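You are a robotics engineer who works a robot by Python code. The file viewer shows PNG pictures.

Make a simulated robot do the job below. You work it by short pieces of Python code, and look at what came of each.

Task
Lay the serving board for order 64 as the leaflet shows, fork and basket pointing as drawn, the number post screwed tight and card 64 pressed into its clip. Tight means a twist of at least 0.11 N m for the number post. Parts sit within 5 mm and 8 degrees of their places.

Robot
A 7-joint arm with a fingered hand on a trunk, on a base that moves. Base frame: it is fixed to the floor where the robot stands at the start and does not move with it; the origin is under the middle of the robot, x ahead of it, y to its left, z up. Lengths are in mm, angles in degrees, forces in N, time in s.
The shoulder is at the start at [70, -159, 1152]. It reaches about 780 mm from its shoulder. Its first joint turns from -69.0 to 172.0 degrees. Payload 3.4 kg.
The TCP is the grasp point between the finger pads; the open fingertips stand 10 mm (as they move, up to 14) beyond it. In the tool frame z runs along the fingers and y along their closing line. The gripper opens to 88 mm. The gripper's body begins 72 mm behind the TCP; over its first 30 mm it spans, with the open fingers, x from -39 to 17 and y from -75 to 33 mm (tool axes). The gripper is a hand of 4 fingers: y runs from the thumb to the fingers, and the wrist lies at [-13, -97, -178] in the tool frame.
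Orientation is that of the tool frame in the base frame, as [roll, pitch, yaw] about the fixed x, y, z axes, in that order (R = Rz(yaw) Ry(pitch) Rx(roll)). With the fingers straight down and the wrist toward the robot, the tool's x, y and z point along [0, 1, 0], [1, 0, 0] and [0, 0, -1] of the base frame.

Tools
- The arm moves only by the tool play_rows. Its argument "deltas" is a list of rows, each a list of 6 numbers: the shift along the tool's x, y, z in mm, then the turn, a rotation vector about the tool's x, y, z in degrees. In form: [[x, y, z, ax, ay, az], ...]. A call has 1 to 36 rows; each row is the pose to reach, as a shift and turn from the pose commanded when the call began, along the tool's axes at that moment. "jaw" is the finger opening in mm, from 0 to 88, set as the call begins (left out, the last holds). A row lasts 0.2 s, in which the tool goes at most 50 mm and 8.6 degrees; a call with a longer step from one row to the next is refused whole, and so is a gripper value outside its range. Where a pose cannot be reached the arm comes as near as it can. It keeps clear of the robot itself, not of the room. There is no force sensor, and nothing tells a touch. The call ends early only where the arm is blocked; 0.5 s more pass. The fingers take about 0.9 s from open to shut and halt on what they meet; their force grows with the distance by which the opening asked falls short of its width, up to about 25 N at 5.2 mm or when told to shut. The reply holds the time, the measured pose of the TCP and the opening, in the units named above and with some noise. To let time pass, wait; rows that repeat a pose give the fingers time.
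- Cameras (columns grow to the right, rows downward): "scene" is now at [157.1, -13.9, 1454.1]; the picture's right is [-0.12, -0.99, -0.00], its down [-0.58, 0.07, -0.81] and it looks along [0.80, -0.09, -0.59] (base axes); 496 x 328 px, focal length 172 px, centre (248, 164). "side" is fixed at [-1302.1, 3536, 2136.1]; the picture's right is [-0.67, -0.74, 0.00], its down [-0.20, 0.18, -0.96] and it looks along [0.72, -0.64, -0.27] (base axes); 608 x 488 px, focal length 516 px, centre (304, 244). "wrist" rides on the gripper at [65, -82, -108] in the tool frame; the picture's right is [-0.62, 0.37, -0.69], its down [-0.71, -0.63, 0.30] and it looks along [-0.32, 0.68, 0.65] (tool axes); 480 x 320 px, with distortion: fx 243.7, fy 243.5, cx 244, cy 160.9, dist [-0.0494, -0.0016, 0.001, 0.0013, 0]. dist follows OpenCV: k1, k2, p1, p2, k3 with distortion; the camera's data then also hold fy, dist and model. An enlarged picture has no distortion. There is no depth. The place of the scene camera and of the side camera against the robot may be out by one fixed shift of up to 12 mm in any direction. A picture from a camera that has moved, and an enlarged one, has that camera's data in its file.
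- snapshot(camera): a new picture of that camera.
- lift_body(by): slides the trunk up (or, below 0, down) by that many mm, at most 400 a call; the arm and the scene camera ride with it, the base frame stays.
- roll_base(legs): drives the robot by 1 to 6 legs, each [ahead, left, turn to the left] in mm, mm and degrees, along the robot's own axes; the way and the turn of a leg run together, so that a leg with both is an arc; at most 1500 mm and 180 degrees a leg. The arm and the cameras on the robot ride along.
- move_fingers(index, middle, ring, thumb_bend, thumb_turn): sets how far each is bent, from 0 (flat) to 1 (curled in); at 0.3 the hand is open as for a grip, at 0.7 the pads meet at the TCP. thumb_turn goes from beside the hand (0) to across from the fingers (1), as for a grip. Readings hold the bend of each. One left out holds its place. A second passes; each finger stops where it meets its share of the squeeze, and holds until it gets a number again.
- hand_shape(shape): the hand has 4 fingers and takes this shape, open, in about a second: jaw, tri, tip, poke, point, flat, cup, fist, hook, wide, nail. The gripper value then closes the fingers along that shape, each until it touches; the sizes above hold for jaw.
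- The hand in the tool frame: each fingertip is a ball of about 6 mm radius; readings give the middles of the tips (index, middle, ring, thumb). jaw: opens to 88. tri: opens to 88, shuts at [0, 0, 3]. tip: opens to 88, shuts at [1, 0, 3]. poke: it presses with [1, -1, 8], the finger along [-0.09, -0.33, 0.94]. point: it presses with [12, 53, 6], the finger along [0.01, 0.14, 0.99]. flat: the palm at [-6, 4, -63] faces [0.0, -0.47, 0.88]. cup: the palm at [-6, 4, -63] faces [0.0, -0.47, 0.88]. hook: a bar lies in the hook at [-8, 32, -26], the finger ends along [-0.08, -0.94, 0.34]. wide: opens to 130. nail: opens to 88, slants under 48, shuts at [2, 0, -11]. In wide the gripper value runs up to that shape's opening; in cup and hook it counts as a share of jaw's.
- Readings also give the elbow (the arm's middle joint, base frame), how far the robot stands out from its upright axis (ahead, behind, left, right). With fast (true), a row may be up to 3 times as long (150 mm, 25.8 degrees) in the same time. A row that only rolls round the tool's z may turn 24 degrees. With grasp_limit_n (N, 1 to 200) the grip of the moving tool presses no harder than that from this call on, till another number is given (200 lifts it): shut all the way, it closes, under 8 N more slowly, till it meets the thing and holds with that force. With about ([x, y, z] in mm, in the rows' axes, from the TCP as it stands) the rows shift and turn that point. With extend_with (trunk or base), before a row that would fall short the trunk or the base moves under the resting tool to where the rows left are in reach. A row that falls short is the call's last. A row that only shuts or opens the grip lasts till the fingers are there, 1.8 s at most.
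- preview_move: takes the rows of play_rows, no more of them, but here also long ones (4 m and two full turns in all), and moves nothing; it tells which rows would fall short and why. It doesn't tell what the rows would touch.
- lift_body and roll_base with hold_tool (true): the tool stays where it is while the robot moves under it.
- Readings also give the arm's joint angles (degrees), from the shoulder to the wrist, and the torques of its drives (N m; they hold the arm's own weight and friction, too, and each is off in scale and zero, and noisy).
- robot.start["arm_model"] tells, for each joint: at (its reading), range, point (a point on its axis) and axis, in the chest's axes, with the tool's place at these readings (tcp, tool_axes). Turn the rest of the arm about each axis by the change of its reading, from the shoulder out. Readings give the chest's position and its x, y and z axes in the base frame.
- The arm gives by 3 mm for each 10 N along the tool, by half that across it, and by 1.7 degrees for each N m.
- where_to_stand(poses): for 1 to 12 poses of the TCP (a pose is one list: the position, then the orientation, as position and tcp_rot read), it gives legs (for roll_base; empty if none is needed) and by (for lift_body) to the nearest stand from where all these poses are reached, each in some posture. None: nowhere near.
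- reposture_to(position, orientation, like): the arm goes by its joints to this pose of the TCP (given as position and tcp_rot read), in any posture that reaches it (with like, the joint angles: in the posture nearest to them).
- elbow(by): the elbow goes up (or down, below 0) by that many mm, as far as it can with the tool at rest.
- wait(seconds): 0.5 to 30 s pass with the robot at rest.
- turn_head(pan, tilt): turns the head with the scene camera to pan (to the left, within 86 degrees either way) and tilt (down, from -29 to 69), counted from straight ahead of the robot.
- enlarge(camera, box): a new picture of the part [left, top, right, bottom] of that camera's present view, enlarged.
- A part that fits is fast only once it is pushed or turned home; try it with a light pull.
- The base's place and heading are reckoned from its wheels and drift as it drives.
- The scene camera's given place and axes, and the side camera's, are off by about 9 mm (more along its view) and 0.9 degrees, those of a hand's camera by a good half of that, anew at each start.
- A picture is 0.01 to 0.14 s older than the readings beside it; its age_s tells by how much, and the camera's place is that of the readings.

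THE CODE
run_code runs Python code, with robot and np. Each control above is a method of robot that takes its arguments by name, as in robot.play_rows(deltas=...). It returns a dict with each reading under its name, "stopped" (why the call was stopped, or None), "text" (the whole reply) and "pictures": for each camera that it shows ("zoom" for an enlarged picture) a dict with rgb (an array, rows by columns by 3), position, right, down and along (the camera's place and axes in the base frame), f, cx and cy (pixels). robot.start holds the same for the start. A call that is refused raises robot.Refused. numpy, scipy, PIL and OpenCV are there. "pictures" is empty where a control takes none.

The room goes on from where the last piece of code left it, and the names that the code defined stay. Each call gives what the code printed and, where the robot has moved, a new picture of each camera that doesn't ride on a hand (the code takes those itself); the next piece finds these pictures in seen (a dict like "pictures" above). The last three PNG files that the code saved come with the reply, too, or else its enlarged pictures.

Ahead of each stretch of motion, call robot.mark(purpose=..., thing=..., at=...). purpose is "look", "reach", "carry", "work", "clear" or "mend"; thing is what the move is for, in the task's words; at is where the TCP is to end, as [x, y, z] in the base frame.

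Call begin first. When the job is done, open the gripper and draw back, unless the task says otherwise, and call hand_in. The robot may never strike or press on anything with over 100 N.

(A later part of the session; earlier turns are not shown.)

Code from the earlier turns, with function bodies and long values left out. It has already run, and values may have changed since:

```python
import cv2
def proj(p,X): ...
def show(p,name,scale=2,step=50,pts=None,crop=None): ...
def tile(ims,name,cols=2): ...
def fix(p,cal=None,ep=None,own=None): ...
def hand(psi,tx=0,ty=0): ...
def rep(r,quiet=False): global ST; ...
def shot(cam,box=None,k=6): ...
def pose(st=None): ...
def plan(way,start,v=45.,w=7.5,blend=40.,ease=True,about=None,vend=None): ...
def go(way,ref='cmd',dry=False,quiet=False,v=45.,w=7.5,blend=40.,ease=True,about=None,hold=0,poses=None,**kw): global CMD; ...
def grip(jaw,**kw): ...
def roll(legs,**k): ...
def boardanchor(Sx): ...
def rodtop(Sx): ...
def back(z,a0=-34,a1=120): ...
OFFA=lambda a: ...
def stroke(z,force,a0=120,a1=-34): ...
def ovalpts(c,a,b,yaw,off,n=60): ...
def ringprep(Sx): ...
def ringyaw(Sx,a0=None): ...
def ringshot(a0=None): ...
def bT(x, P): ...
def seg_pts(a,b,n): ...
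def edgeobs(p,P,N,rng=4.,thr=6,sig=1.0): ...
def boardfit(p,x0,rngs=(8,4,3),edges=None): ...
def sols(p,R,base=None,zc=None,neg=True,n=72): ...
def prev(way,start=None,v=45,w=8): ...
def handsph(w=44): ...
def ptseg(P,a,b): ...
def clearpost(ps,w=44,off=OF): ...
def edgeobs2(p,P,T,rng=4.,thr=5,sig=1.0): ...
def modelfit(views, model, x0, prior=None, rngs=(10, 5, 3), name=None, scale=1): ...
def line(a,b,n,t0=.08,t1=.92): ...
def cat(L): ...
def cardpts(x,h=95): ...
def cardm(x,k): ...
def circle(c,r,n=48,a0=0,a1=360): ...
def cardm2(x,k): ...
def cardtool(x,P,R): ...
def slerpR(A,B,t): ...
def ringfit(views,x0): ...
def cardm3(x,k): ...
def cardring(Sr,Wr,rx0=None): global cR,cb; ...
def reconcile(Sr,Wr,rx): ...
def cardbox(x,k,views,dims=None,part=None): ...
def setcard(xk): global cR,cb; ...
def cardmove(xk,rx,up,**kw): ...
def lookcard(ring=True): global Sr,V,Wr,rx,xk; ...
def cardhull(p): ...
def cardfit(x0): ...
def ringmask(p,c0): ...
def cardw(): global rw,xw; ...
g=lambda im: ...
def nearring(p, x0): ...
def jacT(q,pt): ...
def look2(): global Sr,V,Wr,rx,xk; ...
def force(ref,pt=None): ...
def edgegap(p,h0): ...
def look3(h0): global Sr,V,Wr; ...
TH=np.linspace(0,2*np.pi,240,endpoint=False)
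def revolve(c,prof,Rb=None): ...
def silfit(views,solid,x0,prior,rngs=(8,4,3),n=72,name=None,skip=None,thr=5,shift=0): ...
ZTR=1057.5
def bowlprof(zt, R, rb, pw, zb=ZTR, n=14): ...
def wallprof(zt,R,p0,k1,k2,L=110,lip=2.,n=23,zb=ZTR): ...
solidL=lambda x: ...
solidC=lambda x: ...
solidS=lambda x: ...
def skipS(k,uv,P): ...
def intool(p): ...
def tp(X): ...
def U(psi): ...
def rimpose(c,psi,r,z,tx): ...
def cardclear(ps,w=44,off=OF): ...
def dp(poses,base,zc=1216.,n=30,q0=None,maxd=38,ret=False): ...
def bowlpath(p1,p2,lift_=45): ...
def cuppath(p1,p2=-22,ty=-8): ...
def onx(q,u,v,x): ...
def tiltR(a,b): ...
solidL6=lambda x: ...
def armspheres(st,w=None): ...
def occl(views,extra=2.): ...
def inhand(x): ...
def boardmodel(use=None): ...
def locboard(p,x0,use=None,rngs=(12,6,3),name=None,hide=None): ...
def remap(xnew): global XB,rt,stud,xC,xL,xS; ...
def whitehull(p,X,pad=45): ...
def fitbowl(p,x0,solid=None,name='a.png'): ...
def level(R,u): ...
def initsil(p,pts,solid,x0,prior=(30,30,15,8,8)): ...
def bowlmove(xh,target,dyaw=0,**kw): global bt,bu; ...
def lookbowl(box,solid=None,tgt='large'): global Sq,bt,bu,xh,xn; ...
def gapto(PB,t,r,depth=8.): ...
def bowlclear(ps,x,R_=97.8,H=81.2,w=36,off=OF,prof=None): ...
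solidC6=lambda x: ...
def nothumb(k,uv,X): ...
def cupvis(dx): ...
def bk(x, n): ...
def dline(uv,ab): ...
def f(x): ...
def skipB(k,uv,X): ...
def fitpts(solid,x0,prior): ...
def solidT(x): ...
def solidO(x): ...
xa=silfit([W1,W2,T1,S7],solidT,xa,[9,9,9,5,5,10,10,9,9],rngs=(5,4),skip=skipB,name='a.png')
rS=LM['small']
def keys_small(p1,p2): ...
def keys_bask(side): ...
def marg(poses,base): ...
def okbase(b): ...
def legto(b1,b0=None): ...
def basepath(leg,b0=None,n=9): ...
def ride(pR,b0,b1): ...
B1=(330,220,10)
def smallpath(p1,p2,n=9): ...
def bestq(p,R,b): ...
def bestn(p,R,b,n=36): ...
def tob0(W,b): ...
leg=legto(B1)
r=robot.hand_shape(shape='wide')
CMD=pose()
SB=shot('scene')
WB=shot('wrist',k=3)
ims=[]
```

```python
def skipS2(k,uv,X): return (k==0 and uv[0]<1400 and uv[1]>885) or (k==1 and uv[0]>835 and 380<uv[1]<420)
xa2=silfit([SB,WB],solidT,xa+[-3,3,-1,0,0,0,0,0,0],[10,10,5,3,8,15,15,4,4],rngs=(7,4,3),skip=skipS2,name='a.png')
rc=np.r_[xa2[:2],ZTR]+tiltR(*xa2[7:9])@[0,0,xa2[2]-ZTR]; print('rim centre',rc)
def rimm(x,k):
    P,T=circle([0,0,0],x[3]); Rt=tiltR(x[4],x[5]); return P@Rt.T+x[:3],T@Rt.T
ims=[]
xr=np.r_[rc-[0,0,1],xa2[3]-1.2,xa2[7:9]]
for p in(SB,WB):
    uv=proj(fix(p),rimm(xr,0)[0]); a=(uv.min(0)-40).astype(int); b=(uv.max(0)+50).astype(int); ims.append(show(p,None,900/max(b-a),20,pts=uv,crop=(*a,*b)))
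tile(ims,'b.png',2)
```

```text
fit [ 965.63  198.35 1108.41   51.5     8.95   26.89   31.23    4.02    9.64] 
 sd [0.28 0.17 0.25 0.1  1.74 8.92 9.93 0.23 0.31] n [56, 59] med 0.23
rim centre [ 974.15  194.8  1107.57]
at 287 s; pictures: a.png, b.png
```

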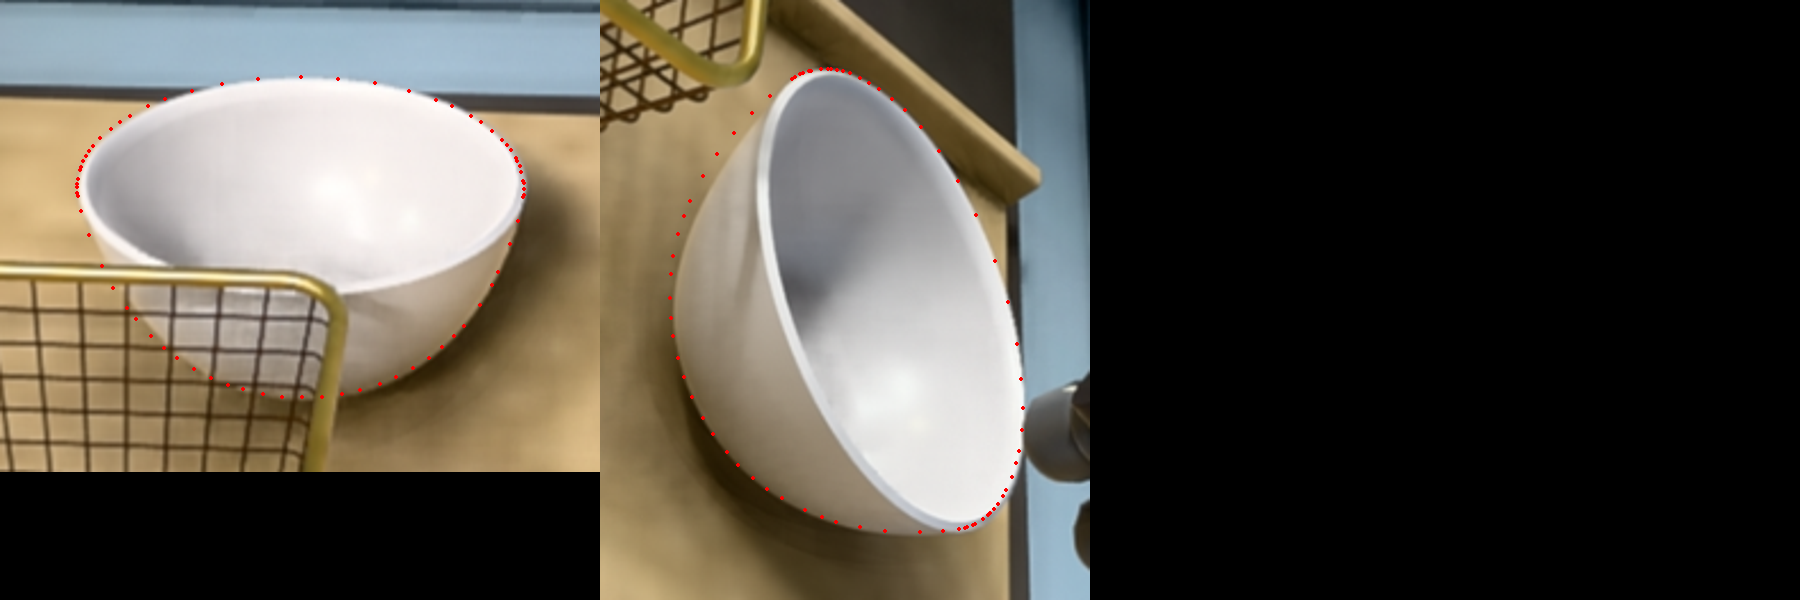

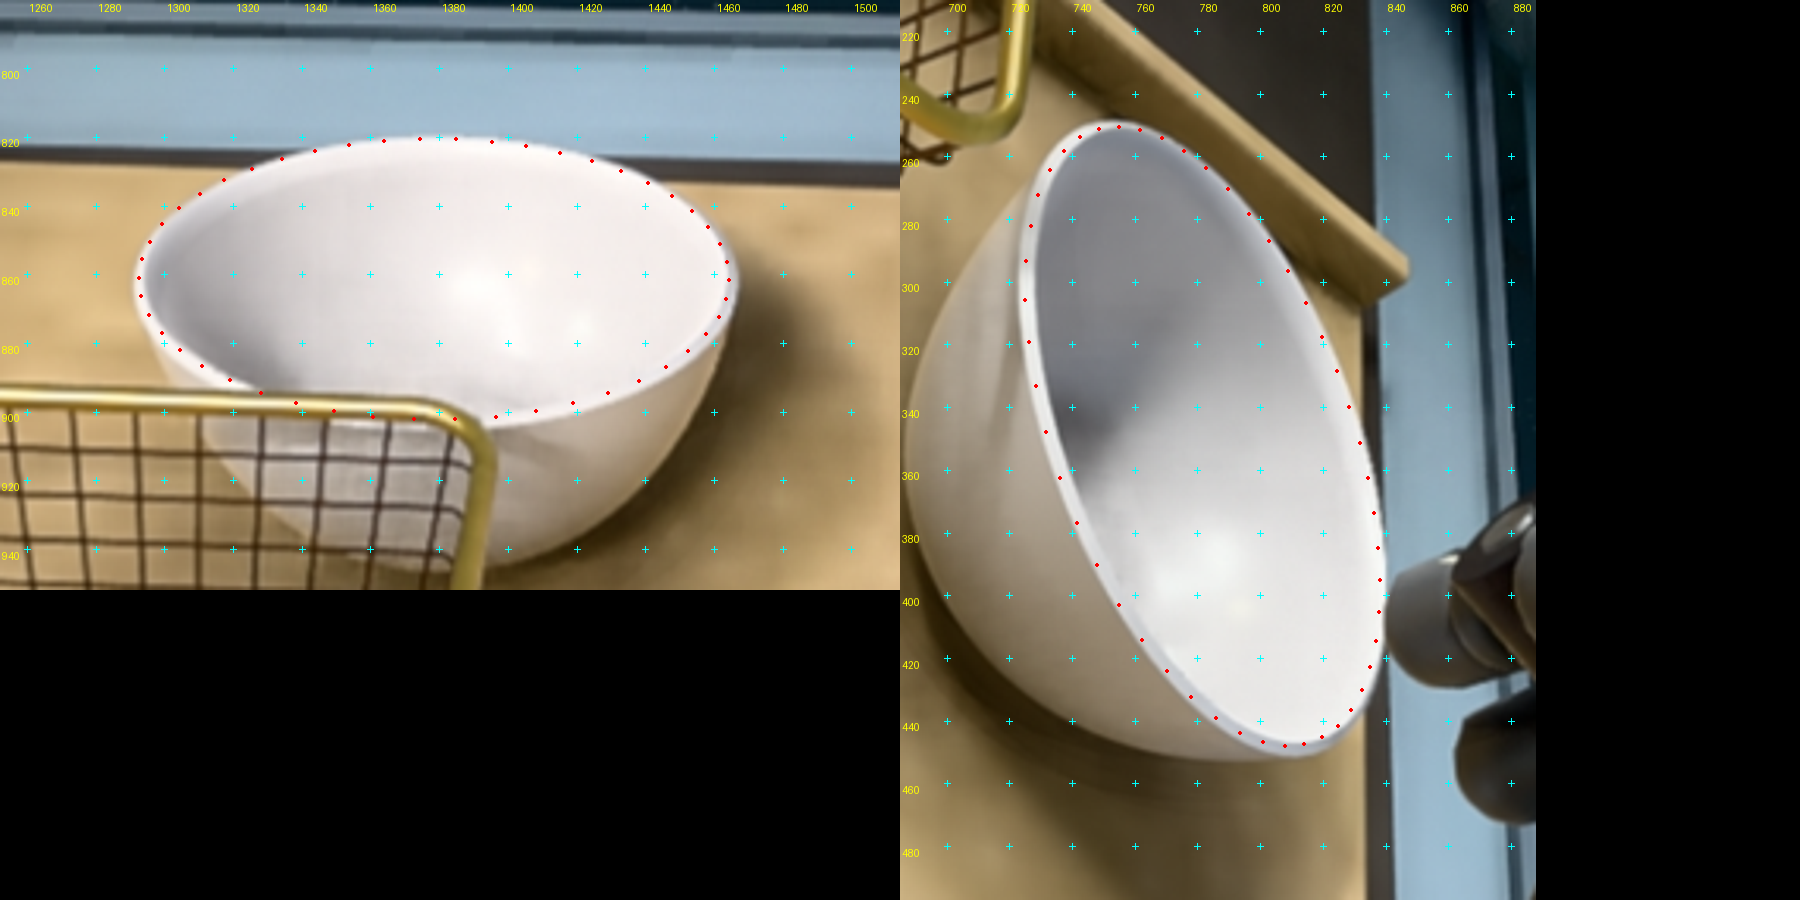

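```python
def bodyS(x):
    # x: cx,cy,H,R,p0,k1,k2,slant,phi,dx(foot offset along phi)
    pr=wallprof(ZTR+x[2],x[3],*x[4:7],L=55); out=[]
    for r,z in pr:
        h=z-ZTR; c=np.cos(TH-np.radians(x[8])); o=x[9]*(1-h/x[2])*U(x[8])
        out.append(np.c_[r*np.cos(TH)+o[0],r*np.sin(TH)+o[1],h-x[7]*(h/x[2])*r*c])
    return np.vstack(out)
def solidZ(x): return bodyS(x)+[x[0],x[1],ZTR]
def skipS2(k,uv,X): return (k==0 and uv[0]<1400 and 885<uv[1]<903) or (k==1 and uv[0]>835 and 380<uv[1]<420)
xz=silfit([SB,WB],solidZ,[974.2,194.8,50,51.5,10,27,30,.18,-22,0],[10,10,5,3,8,15,15,.1,20,6],rngs=(7,4,3),skip=skipS2,name='a.png',thr=3)
print([(round(r,1),round(z-ZTR,1)) for r,z in wallprof(ZTR+xz[2],xz[3],*xz[4:7],L=55)])
```

```text
fit [974.24 194.79  49.89  51.22  12.04  15.47  36.56   0.19 -24.24  -1.58] 
 sd [ 0.24  0.13  0.22  0.1   1.77  9.94 11.16  0.    1.55  0.4 ] n [65, 65] med 0.32
[(np.float64(23.2), np.float64(2.8)), (np.float64(25.4), np.float64(4.0)), (np.float64(27.5), np.float64(5.3)), (np.float64(29.6), np.float64(6.8)), (np.float64(31.5), np.float64(8.3)), (np.float64(33.3), np.float64(10.0)), (np.float64(35.1), np.float64(11.8)), (np.float64(36.7), np.float64(13.7)), (np.float64(38.3), np.float64(15.7)), (np.float64(39.7), np.float64(17.7)), (np.float64(41.1), np.float64(19.8)), (np.float64(42.3), np.float64(22.0)), (np.float64(43.5), np.float64(24.2)), (np.float64(44.6), np.float64(26.4)), (np.float64(45.6), np.float64(28.7)), (np.float64(46.5), np.float64(31.1)), (np.float64(47.3), np.float64(33.4)), (np.float64(48.1), np.float64(35.8)), (np.float64(48.8), np.float64(38.2)), (np.float64(49.5), np.float64(40.6)), (np.float64(50.1), np.float64(43.0)), (np.float64(50.7), np.float64(45.5)), (np.float64(51.2), np.float64(47.9)), (np.float64(51.0), np.float64(48.9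)), (np.float64(50.3), np.float64(49.6)), (np.float64(49.2), np.float64(49.9))]
at 287 s; pictures: a.png
```

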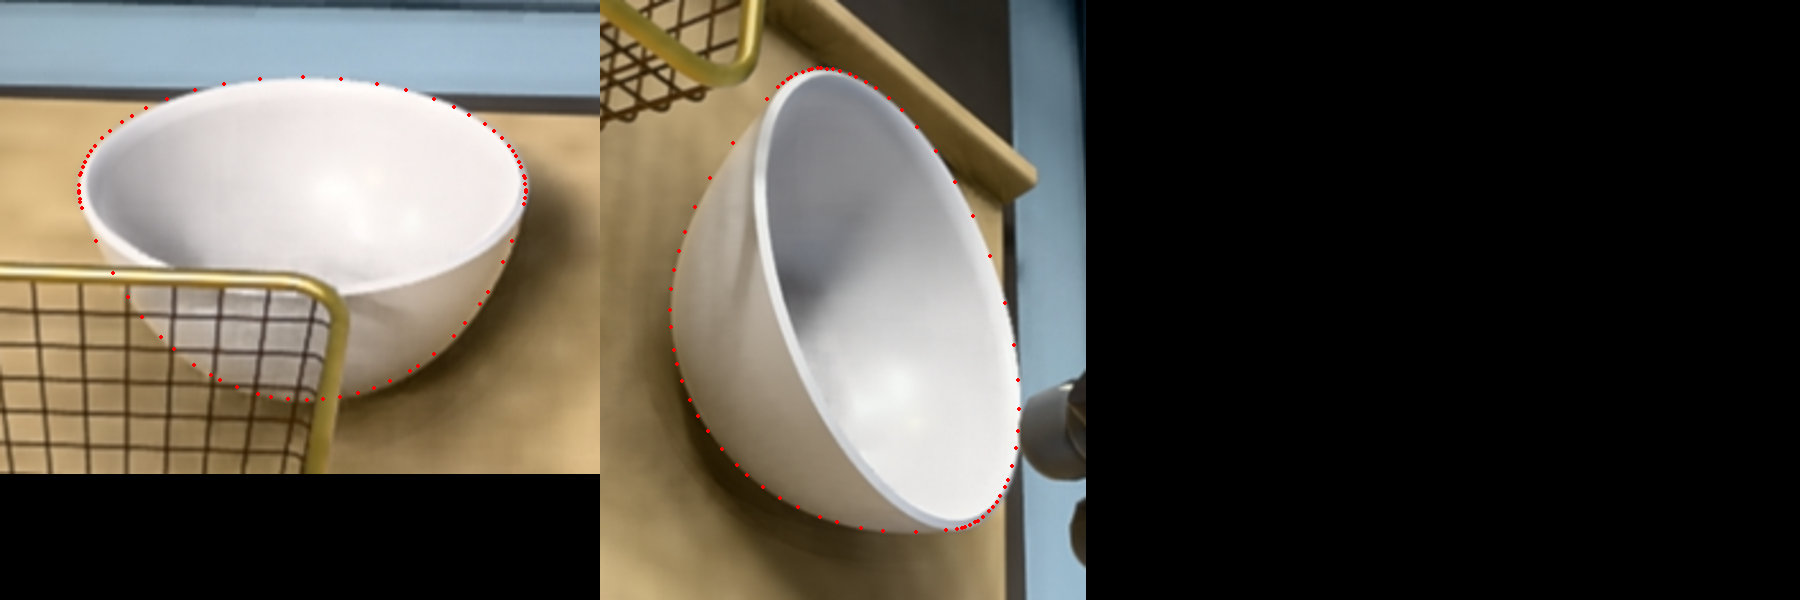

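```python
PS1=62.; gS=np.r_[xz[:2],1093.]+4.5*U(PS1+90); print(gS)
way=[(gS+[-8,-10,72],hand(PS1)),(gS+[0,0,35],hand(PS1)),(gS,hand(PS1))]
ps=plan(way,CMD,38,7.5,25); print([p.round() for p,R in ps])
r=go(way,dry=True,v=38,blend=25)
if 'every row' in r['text']:
    robot.mark(purpose='reach',thing='small bowl',at=[float(v) for v in gS]); go(way,v=38,blend=25,jaw=124)
    S1=shot('scene',[190,90,290,175]); W1=shot('wrist',k=3); show(S1,'a.png',2,0); show(W1,'b.png',1,0,pts=cv2.convexHull(proj(fix(W1),solidZ(xz)).astype(np.float32))[:,0])
```

```text
[ 970.27  196.9  1093.  ]
[array([ 855.,   48., 1189.]), array([ 875.,   74., 1184.]), array([ 896.,  101., 1180.]), array([ 917.,  128., 1175.]), array([ 938.,  155., 1170.]), array([ 957.,  180., 1162.]), array([ 967.,  193., 1138.]), array([ 970.,  197., 1105.]), array([ 970.,  197., 1093.])]
9 rows; every row is in reach
fingertips at the last pose, as now bent (base frame): [[998.0, 261.0, 1105.0], [1010.0, 255.0, 1103.0], [1019.0, 242.0, 1103.0], [937.0, 135.0, 1105.0]]
{'time': 289.5, 'position': [971.5, 197.0, 1093.5], 'tcp_rot': [-180.0, 0.1, 152.2], 'width': 124.3, 'bend': [0.16, 0.17, 0.15, 0.0, 1.0], 'fingertips': [[4.4, 68.4, -10.0], [-9.1, 67.7, -7.5], [-23.0, 68.6, -11.8], [-0.3, -67.9, -9.3]], 'joint angles': [111.9, 36.7, 61.6, 66.7, -47.4, -52.1, -36.2], 'joint torques': [9.85, -1.26, 5.42, -1.24, 0.23, 0.35, -0.03], 'elbow': [678.9, -32.9, 1294.2], 'chest position': [334.3, 214.7, 1215.0], 'robot x, y, heading': [334.7, 216.6, 9.8]}
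meas-cmd [1.23 0.1  0.5 ] [-0.05 -0.09  0.2 ]
at 289 s; pictures: scene, side, a.png, b.png
```

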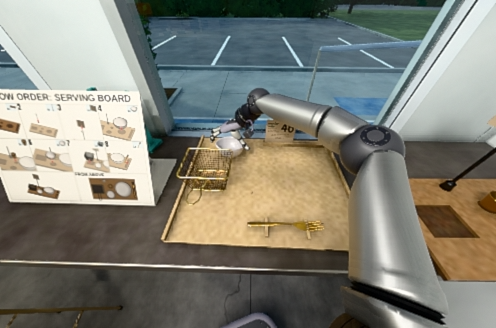

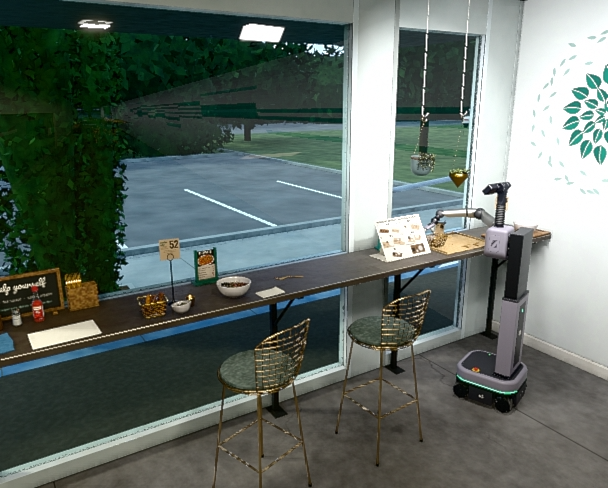

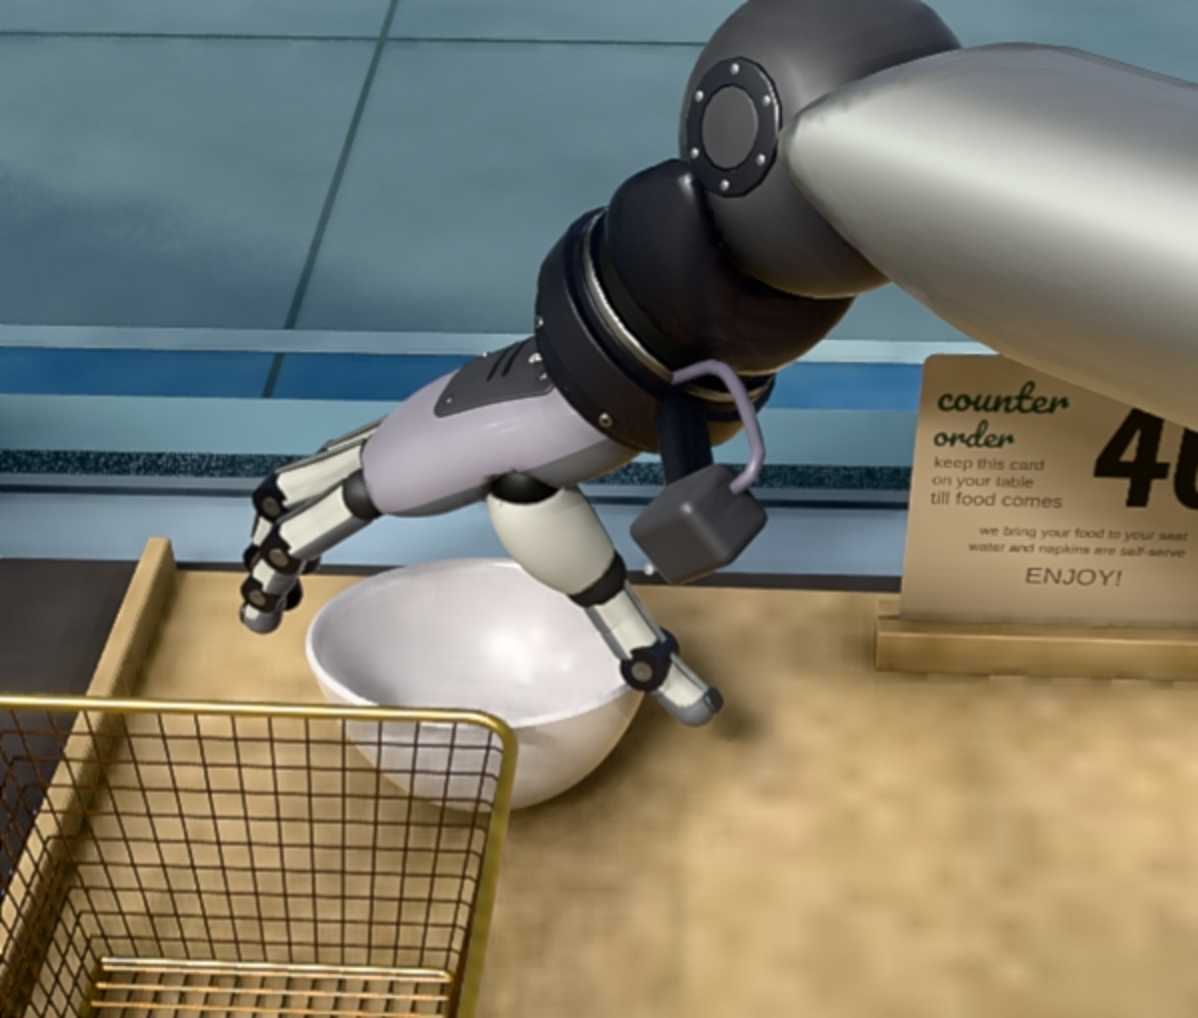

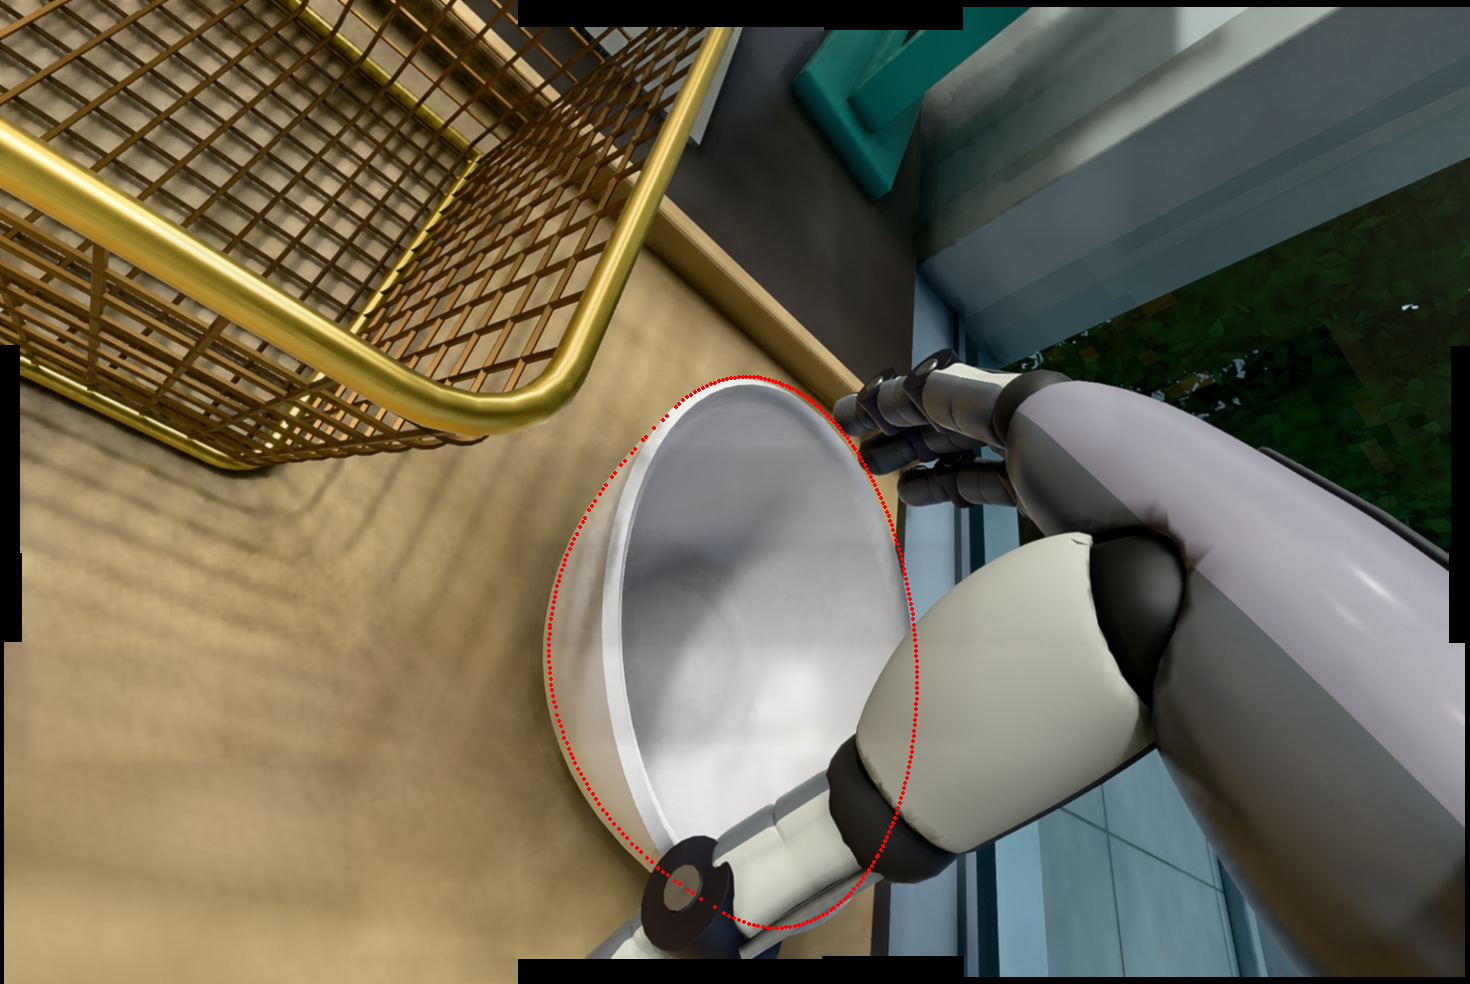

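```python
grip(80,grasp_limit_n=8)
S2=shot('scene',[190,90,290,175]); W2=shot('wrist',k=3); show(S2,'a.png',2,0); show(W2,'b.png',1,0,pts=cv2.convexHull(proj(fix(W2),solidZ(xz)).astype(np.float32))[:,0])
```

```text
{'time': 290.7, 'position': [969.2, 196.1, 1095.7], 'tcp_rot': [179.6, 0.2, 152.1], 'width': 102.7, 'bend': [0.23, 0.27, 0.3, 0.0, 1.0], 'fingertips': [[4.4, 57.5, -0.6], [-9.3, 55.0, 0.6], [-23.7, 51.1, 0.1], [1.1, -59.1, -5.2]], 'joint angles': [112.0, 36.9, 61.8, 66.7, -47.2, -52.0, -36.3], 'joint torques': [7.98, -1.67, 3.65, -0.85, -0.16, -0.12, -0.12], 'elbow': [680.2, -41.3, 1288.7], 'chest position': [334.5, 215.0, 1214.7], 'robot x, y, heading': [334.7, 216.6, 9.8]}
meas-cmd [-1.07 -0.8   2.7 ] [ 0.26 -0.36  0.1 ]
at 291 s; pictures: scene, side, a.png, b.png
```

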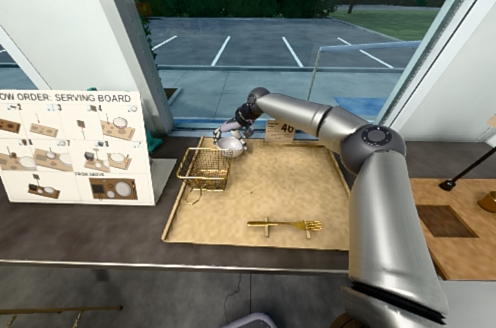

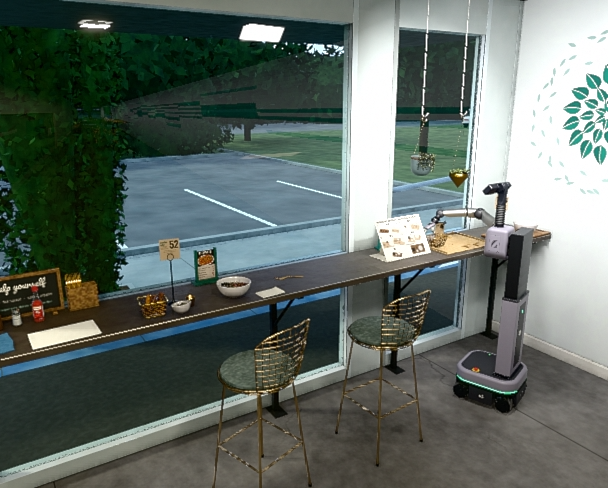

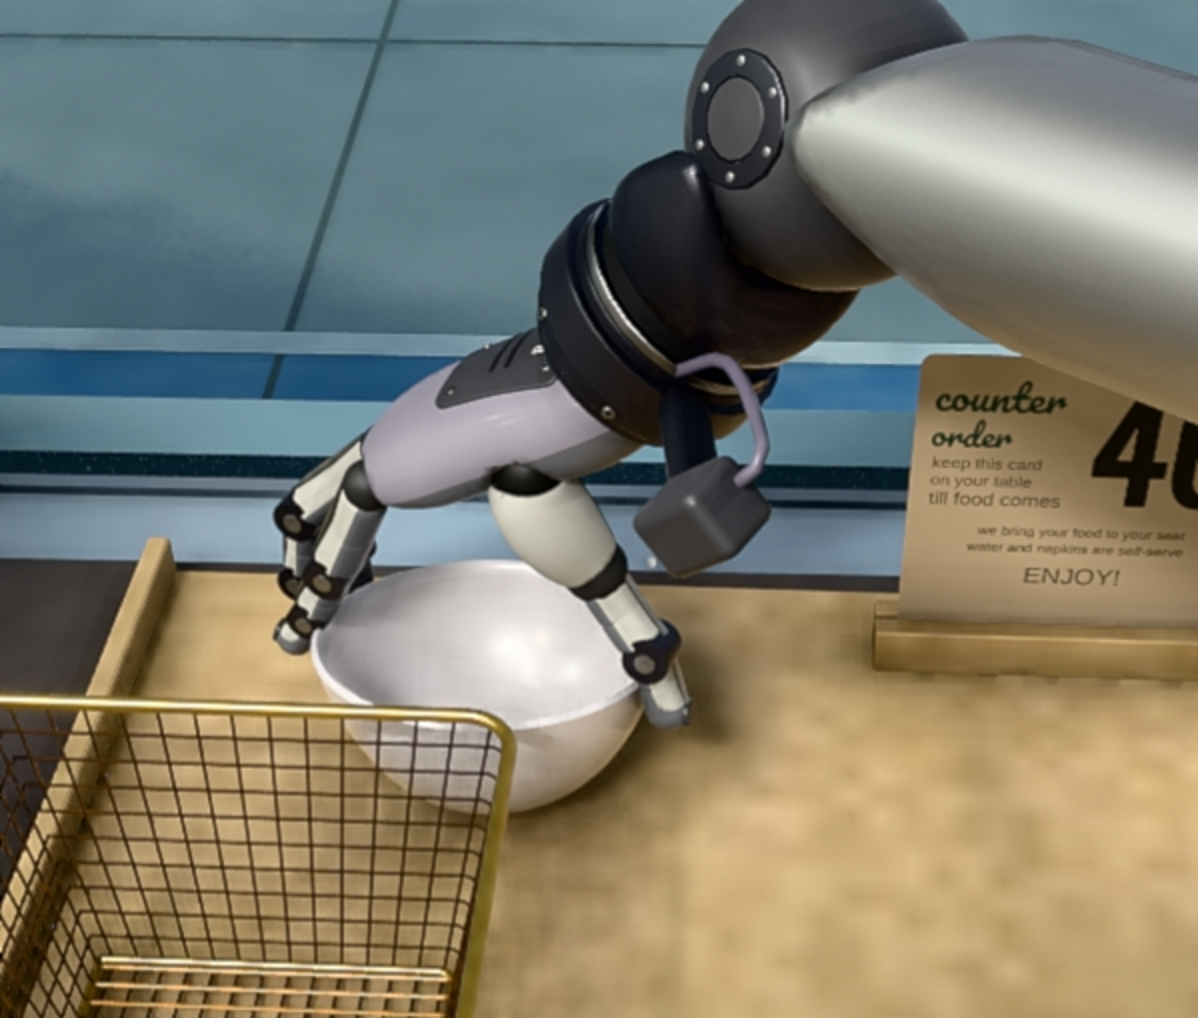

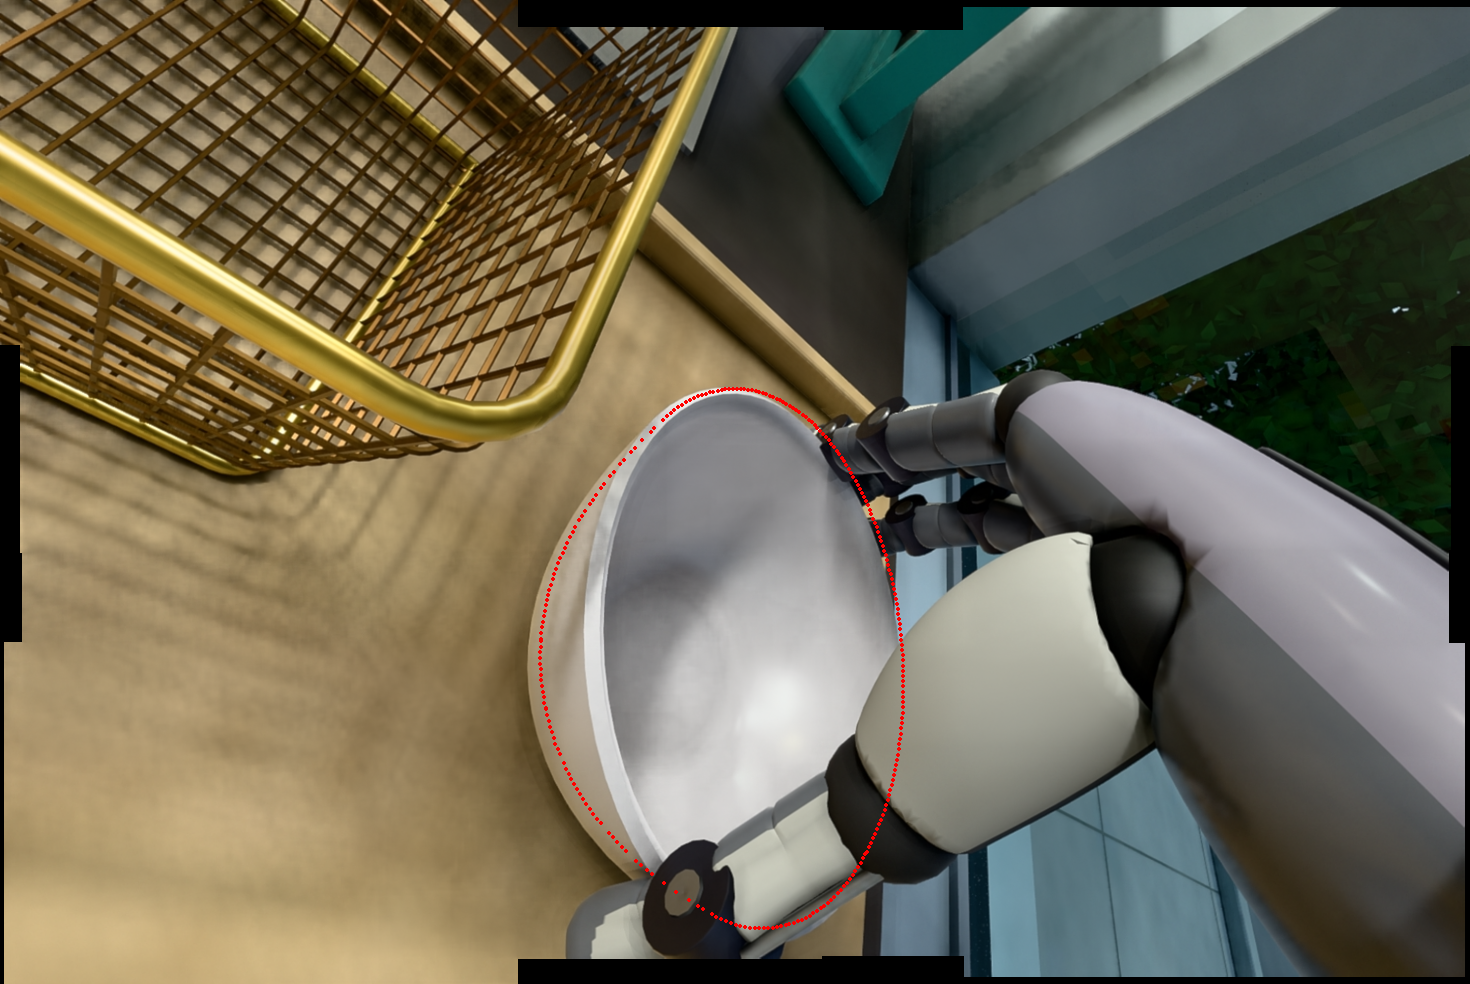

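```python
robot.mark(purpose='carry',thing='small bowl',at=[float(rS[0]),float(rS[1]),1099.])
go([(CMD[0]+[1,-2,26],CMD[1])],v=8)
S3=shot('scene',[190,90,290,175]); W3=shot('wrist',k=3); show(S3,'a.png',2,0); 
tile([show(W2,None,.65,0),show(W3,None,.65,0)],'b.png',2)
```

```text
{'time': 292.4, 'position': [971.0, 193.6, 1118.4], 'tcp_rot': [-180.0, 0.1, 152.1], 'width': 85.6, 'bend': [0.39, 0.36, 0.37, 0.38, 0.98], 'fingertips': [[5.4, 38.2, 4.4], [-8.7, 43.2, 4.0], [-23.1, 42.9, -0.9], [0.8, -46.4, 1.1]], 'joint angles': [114.2, 36.1, 61.9, 65.1, -46.4, -55.1, -36.0], 'joint torques': [10.36, -3.11, 5.47, -1.56, 0.29, 0.32, 0.0], 'elbow': [674.0, -32.8, 1304.1], 'chest position': [334.6, 215.2, 1214.8], 'robot x, y, heading': [334.7, 216.6, 9.8]}
meas-cmd [-0.27 -1.3  -0.6 ] [-0.05 -0.09  0.1 ]
at 293 s; pictures: scene, side, a.png, b.png
```

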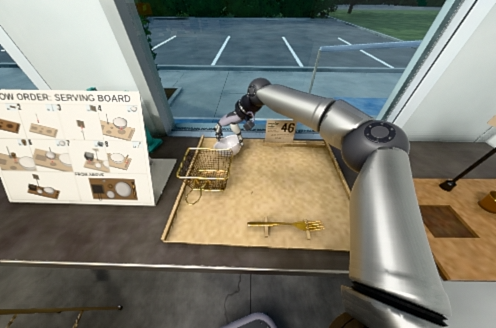

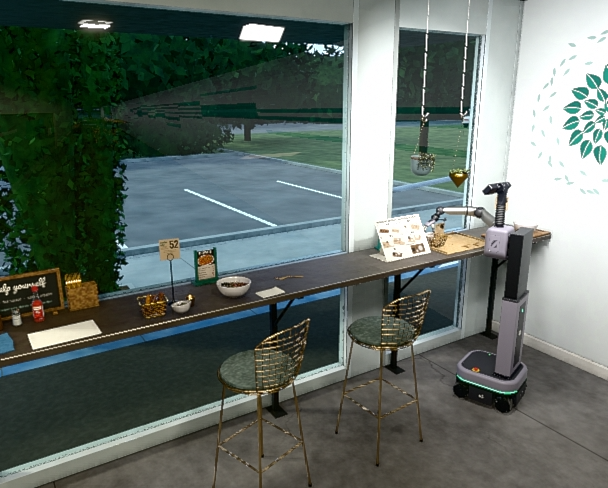

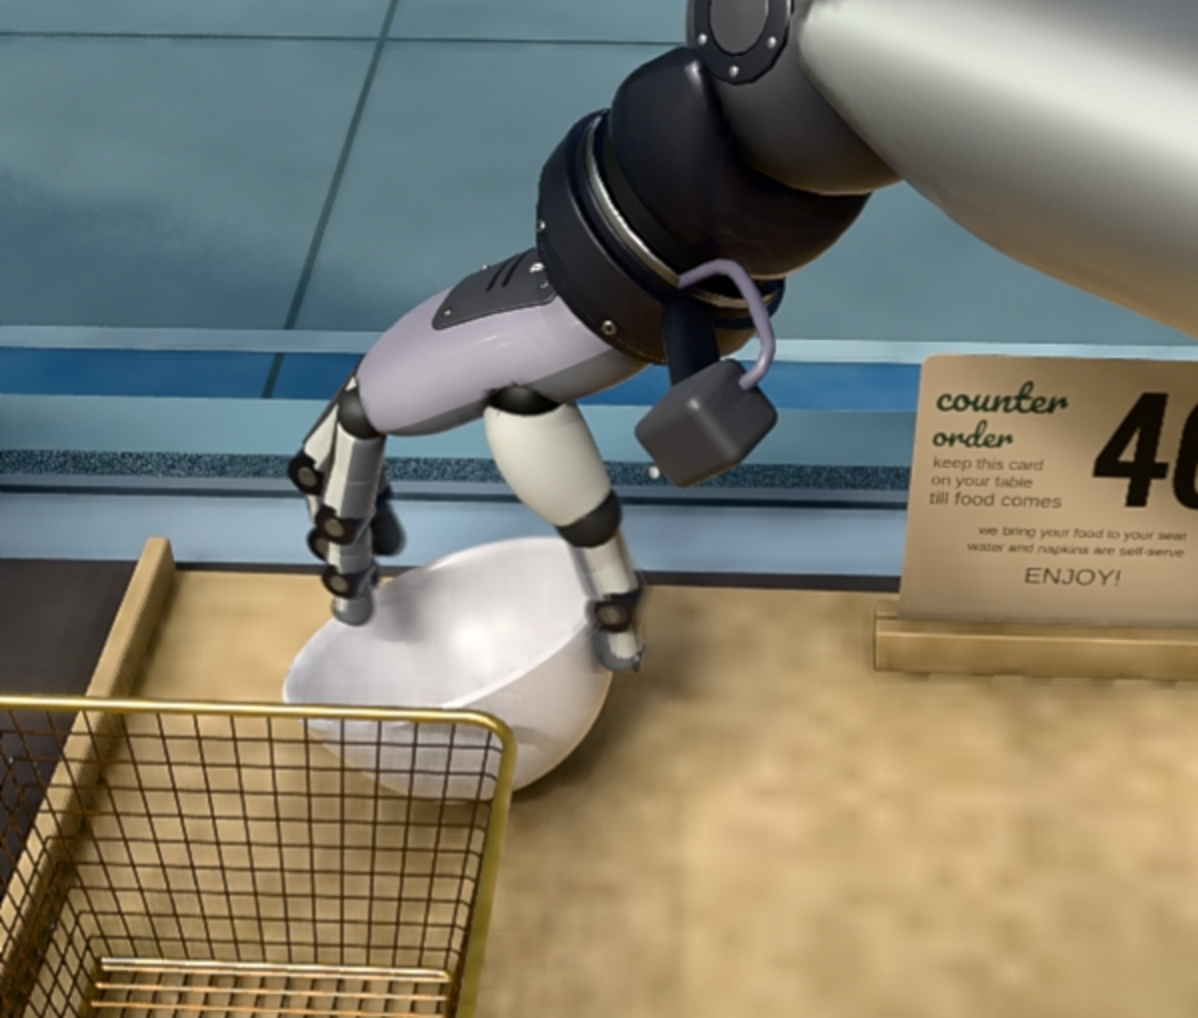

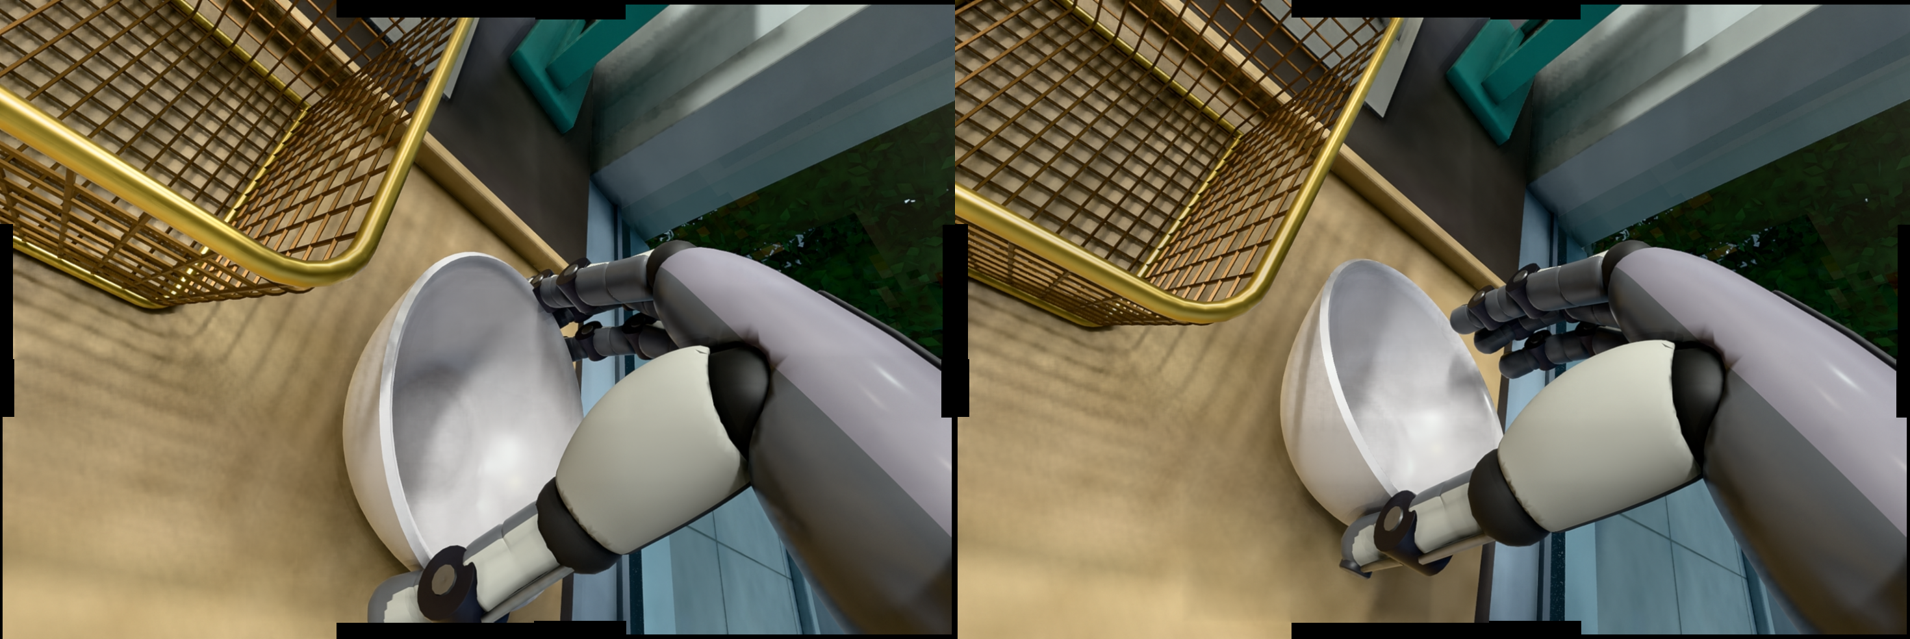

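```python
r=robot.snapshot(camera='wrist'); print(r['text'][:700])
S4=shot('scene',[190,90,290,175]); W4=shot('wrist',k=3); show(S4,'a.png',2,0); show(W4,'b.png',1,100)
```

```text
taken
at 293 s; pictures: a.png, b.png
```

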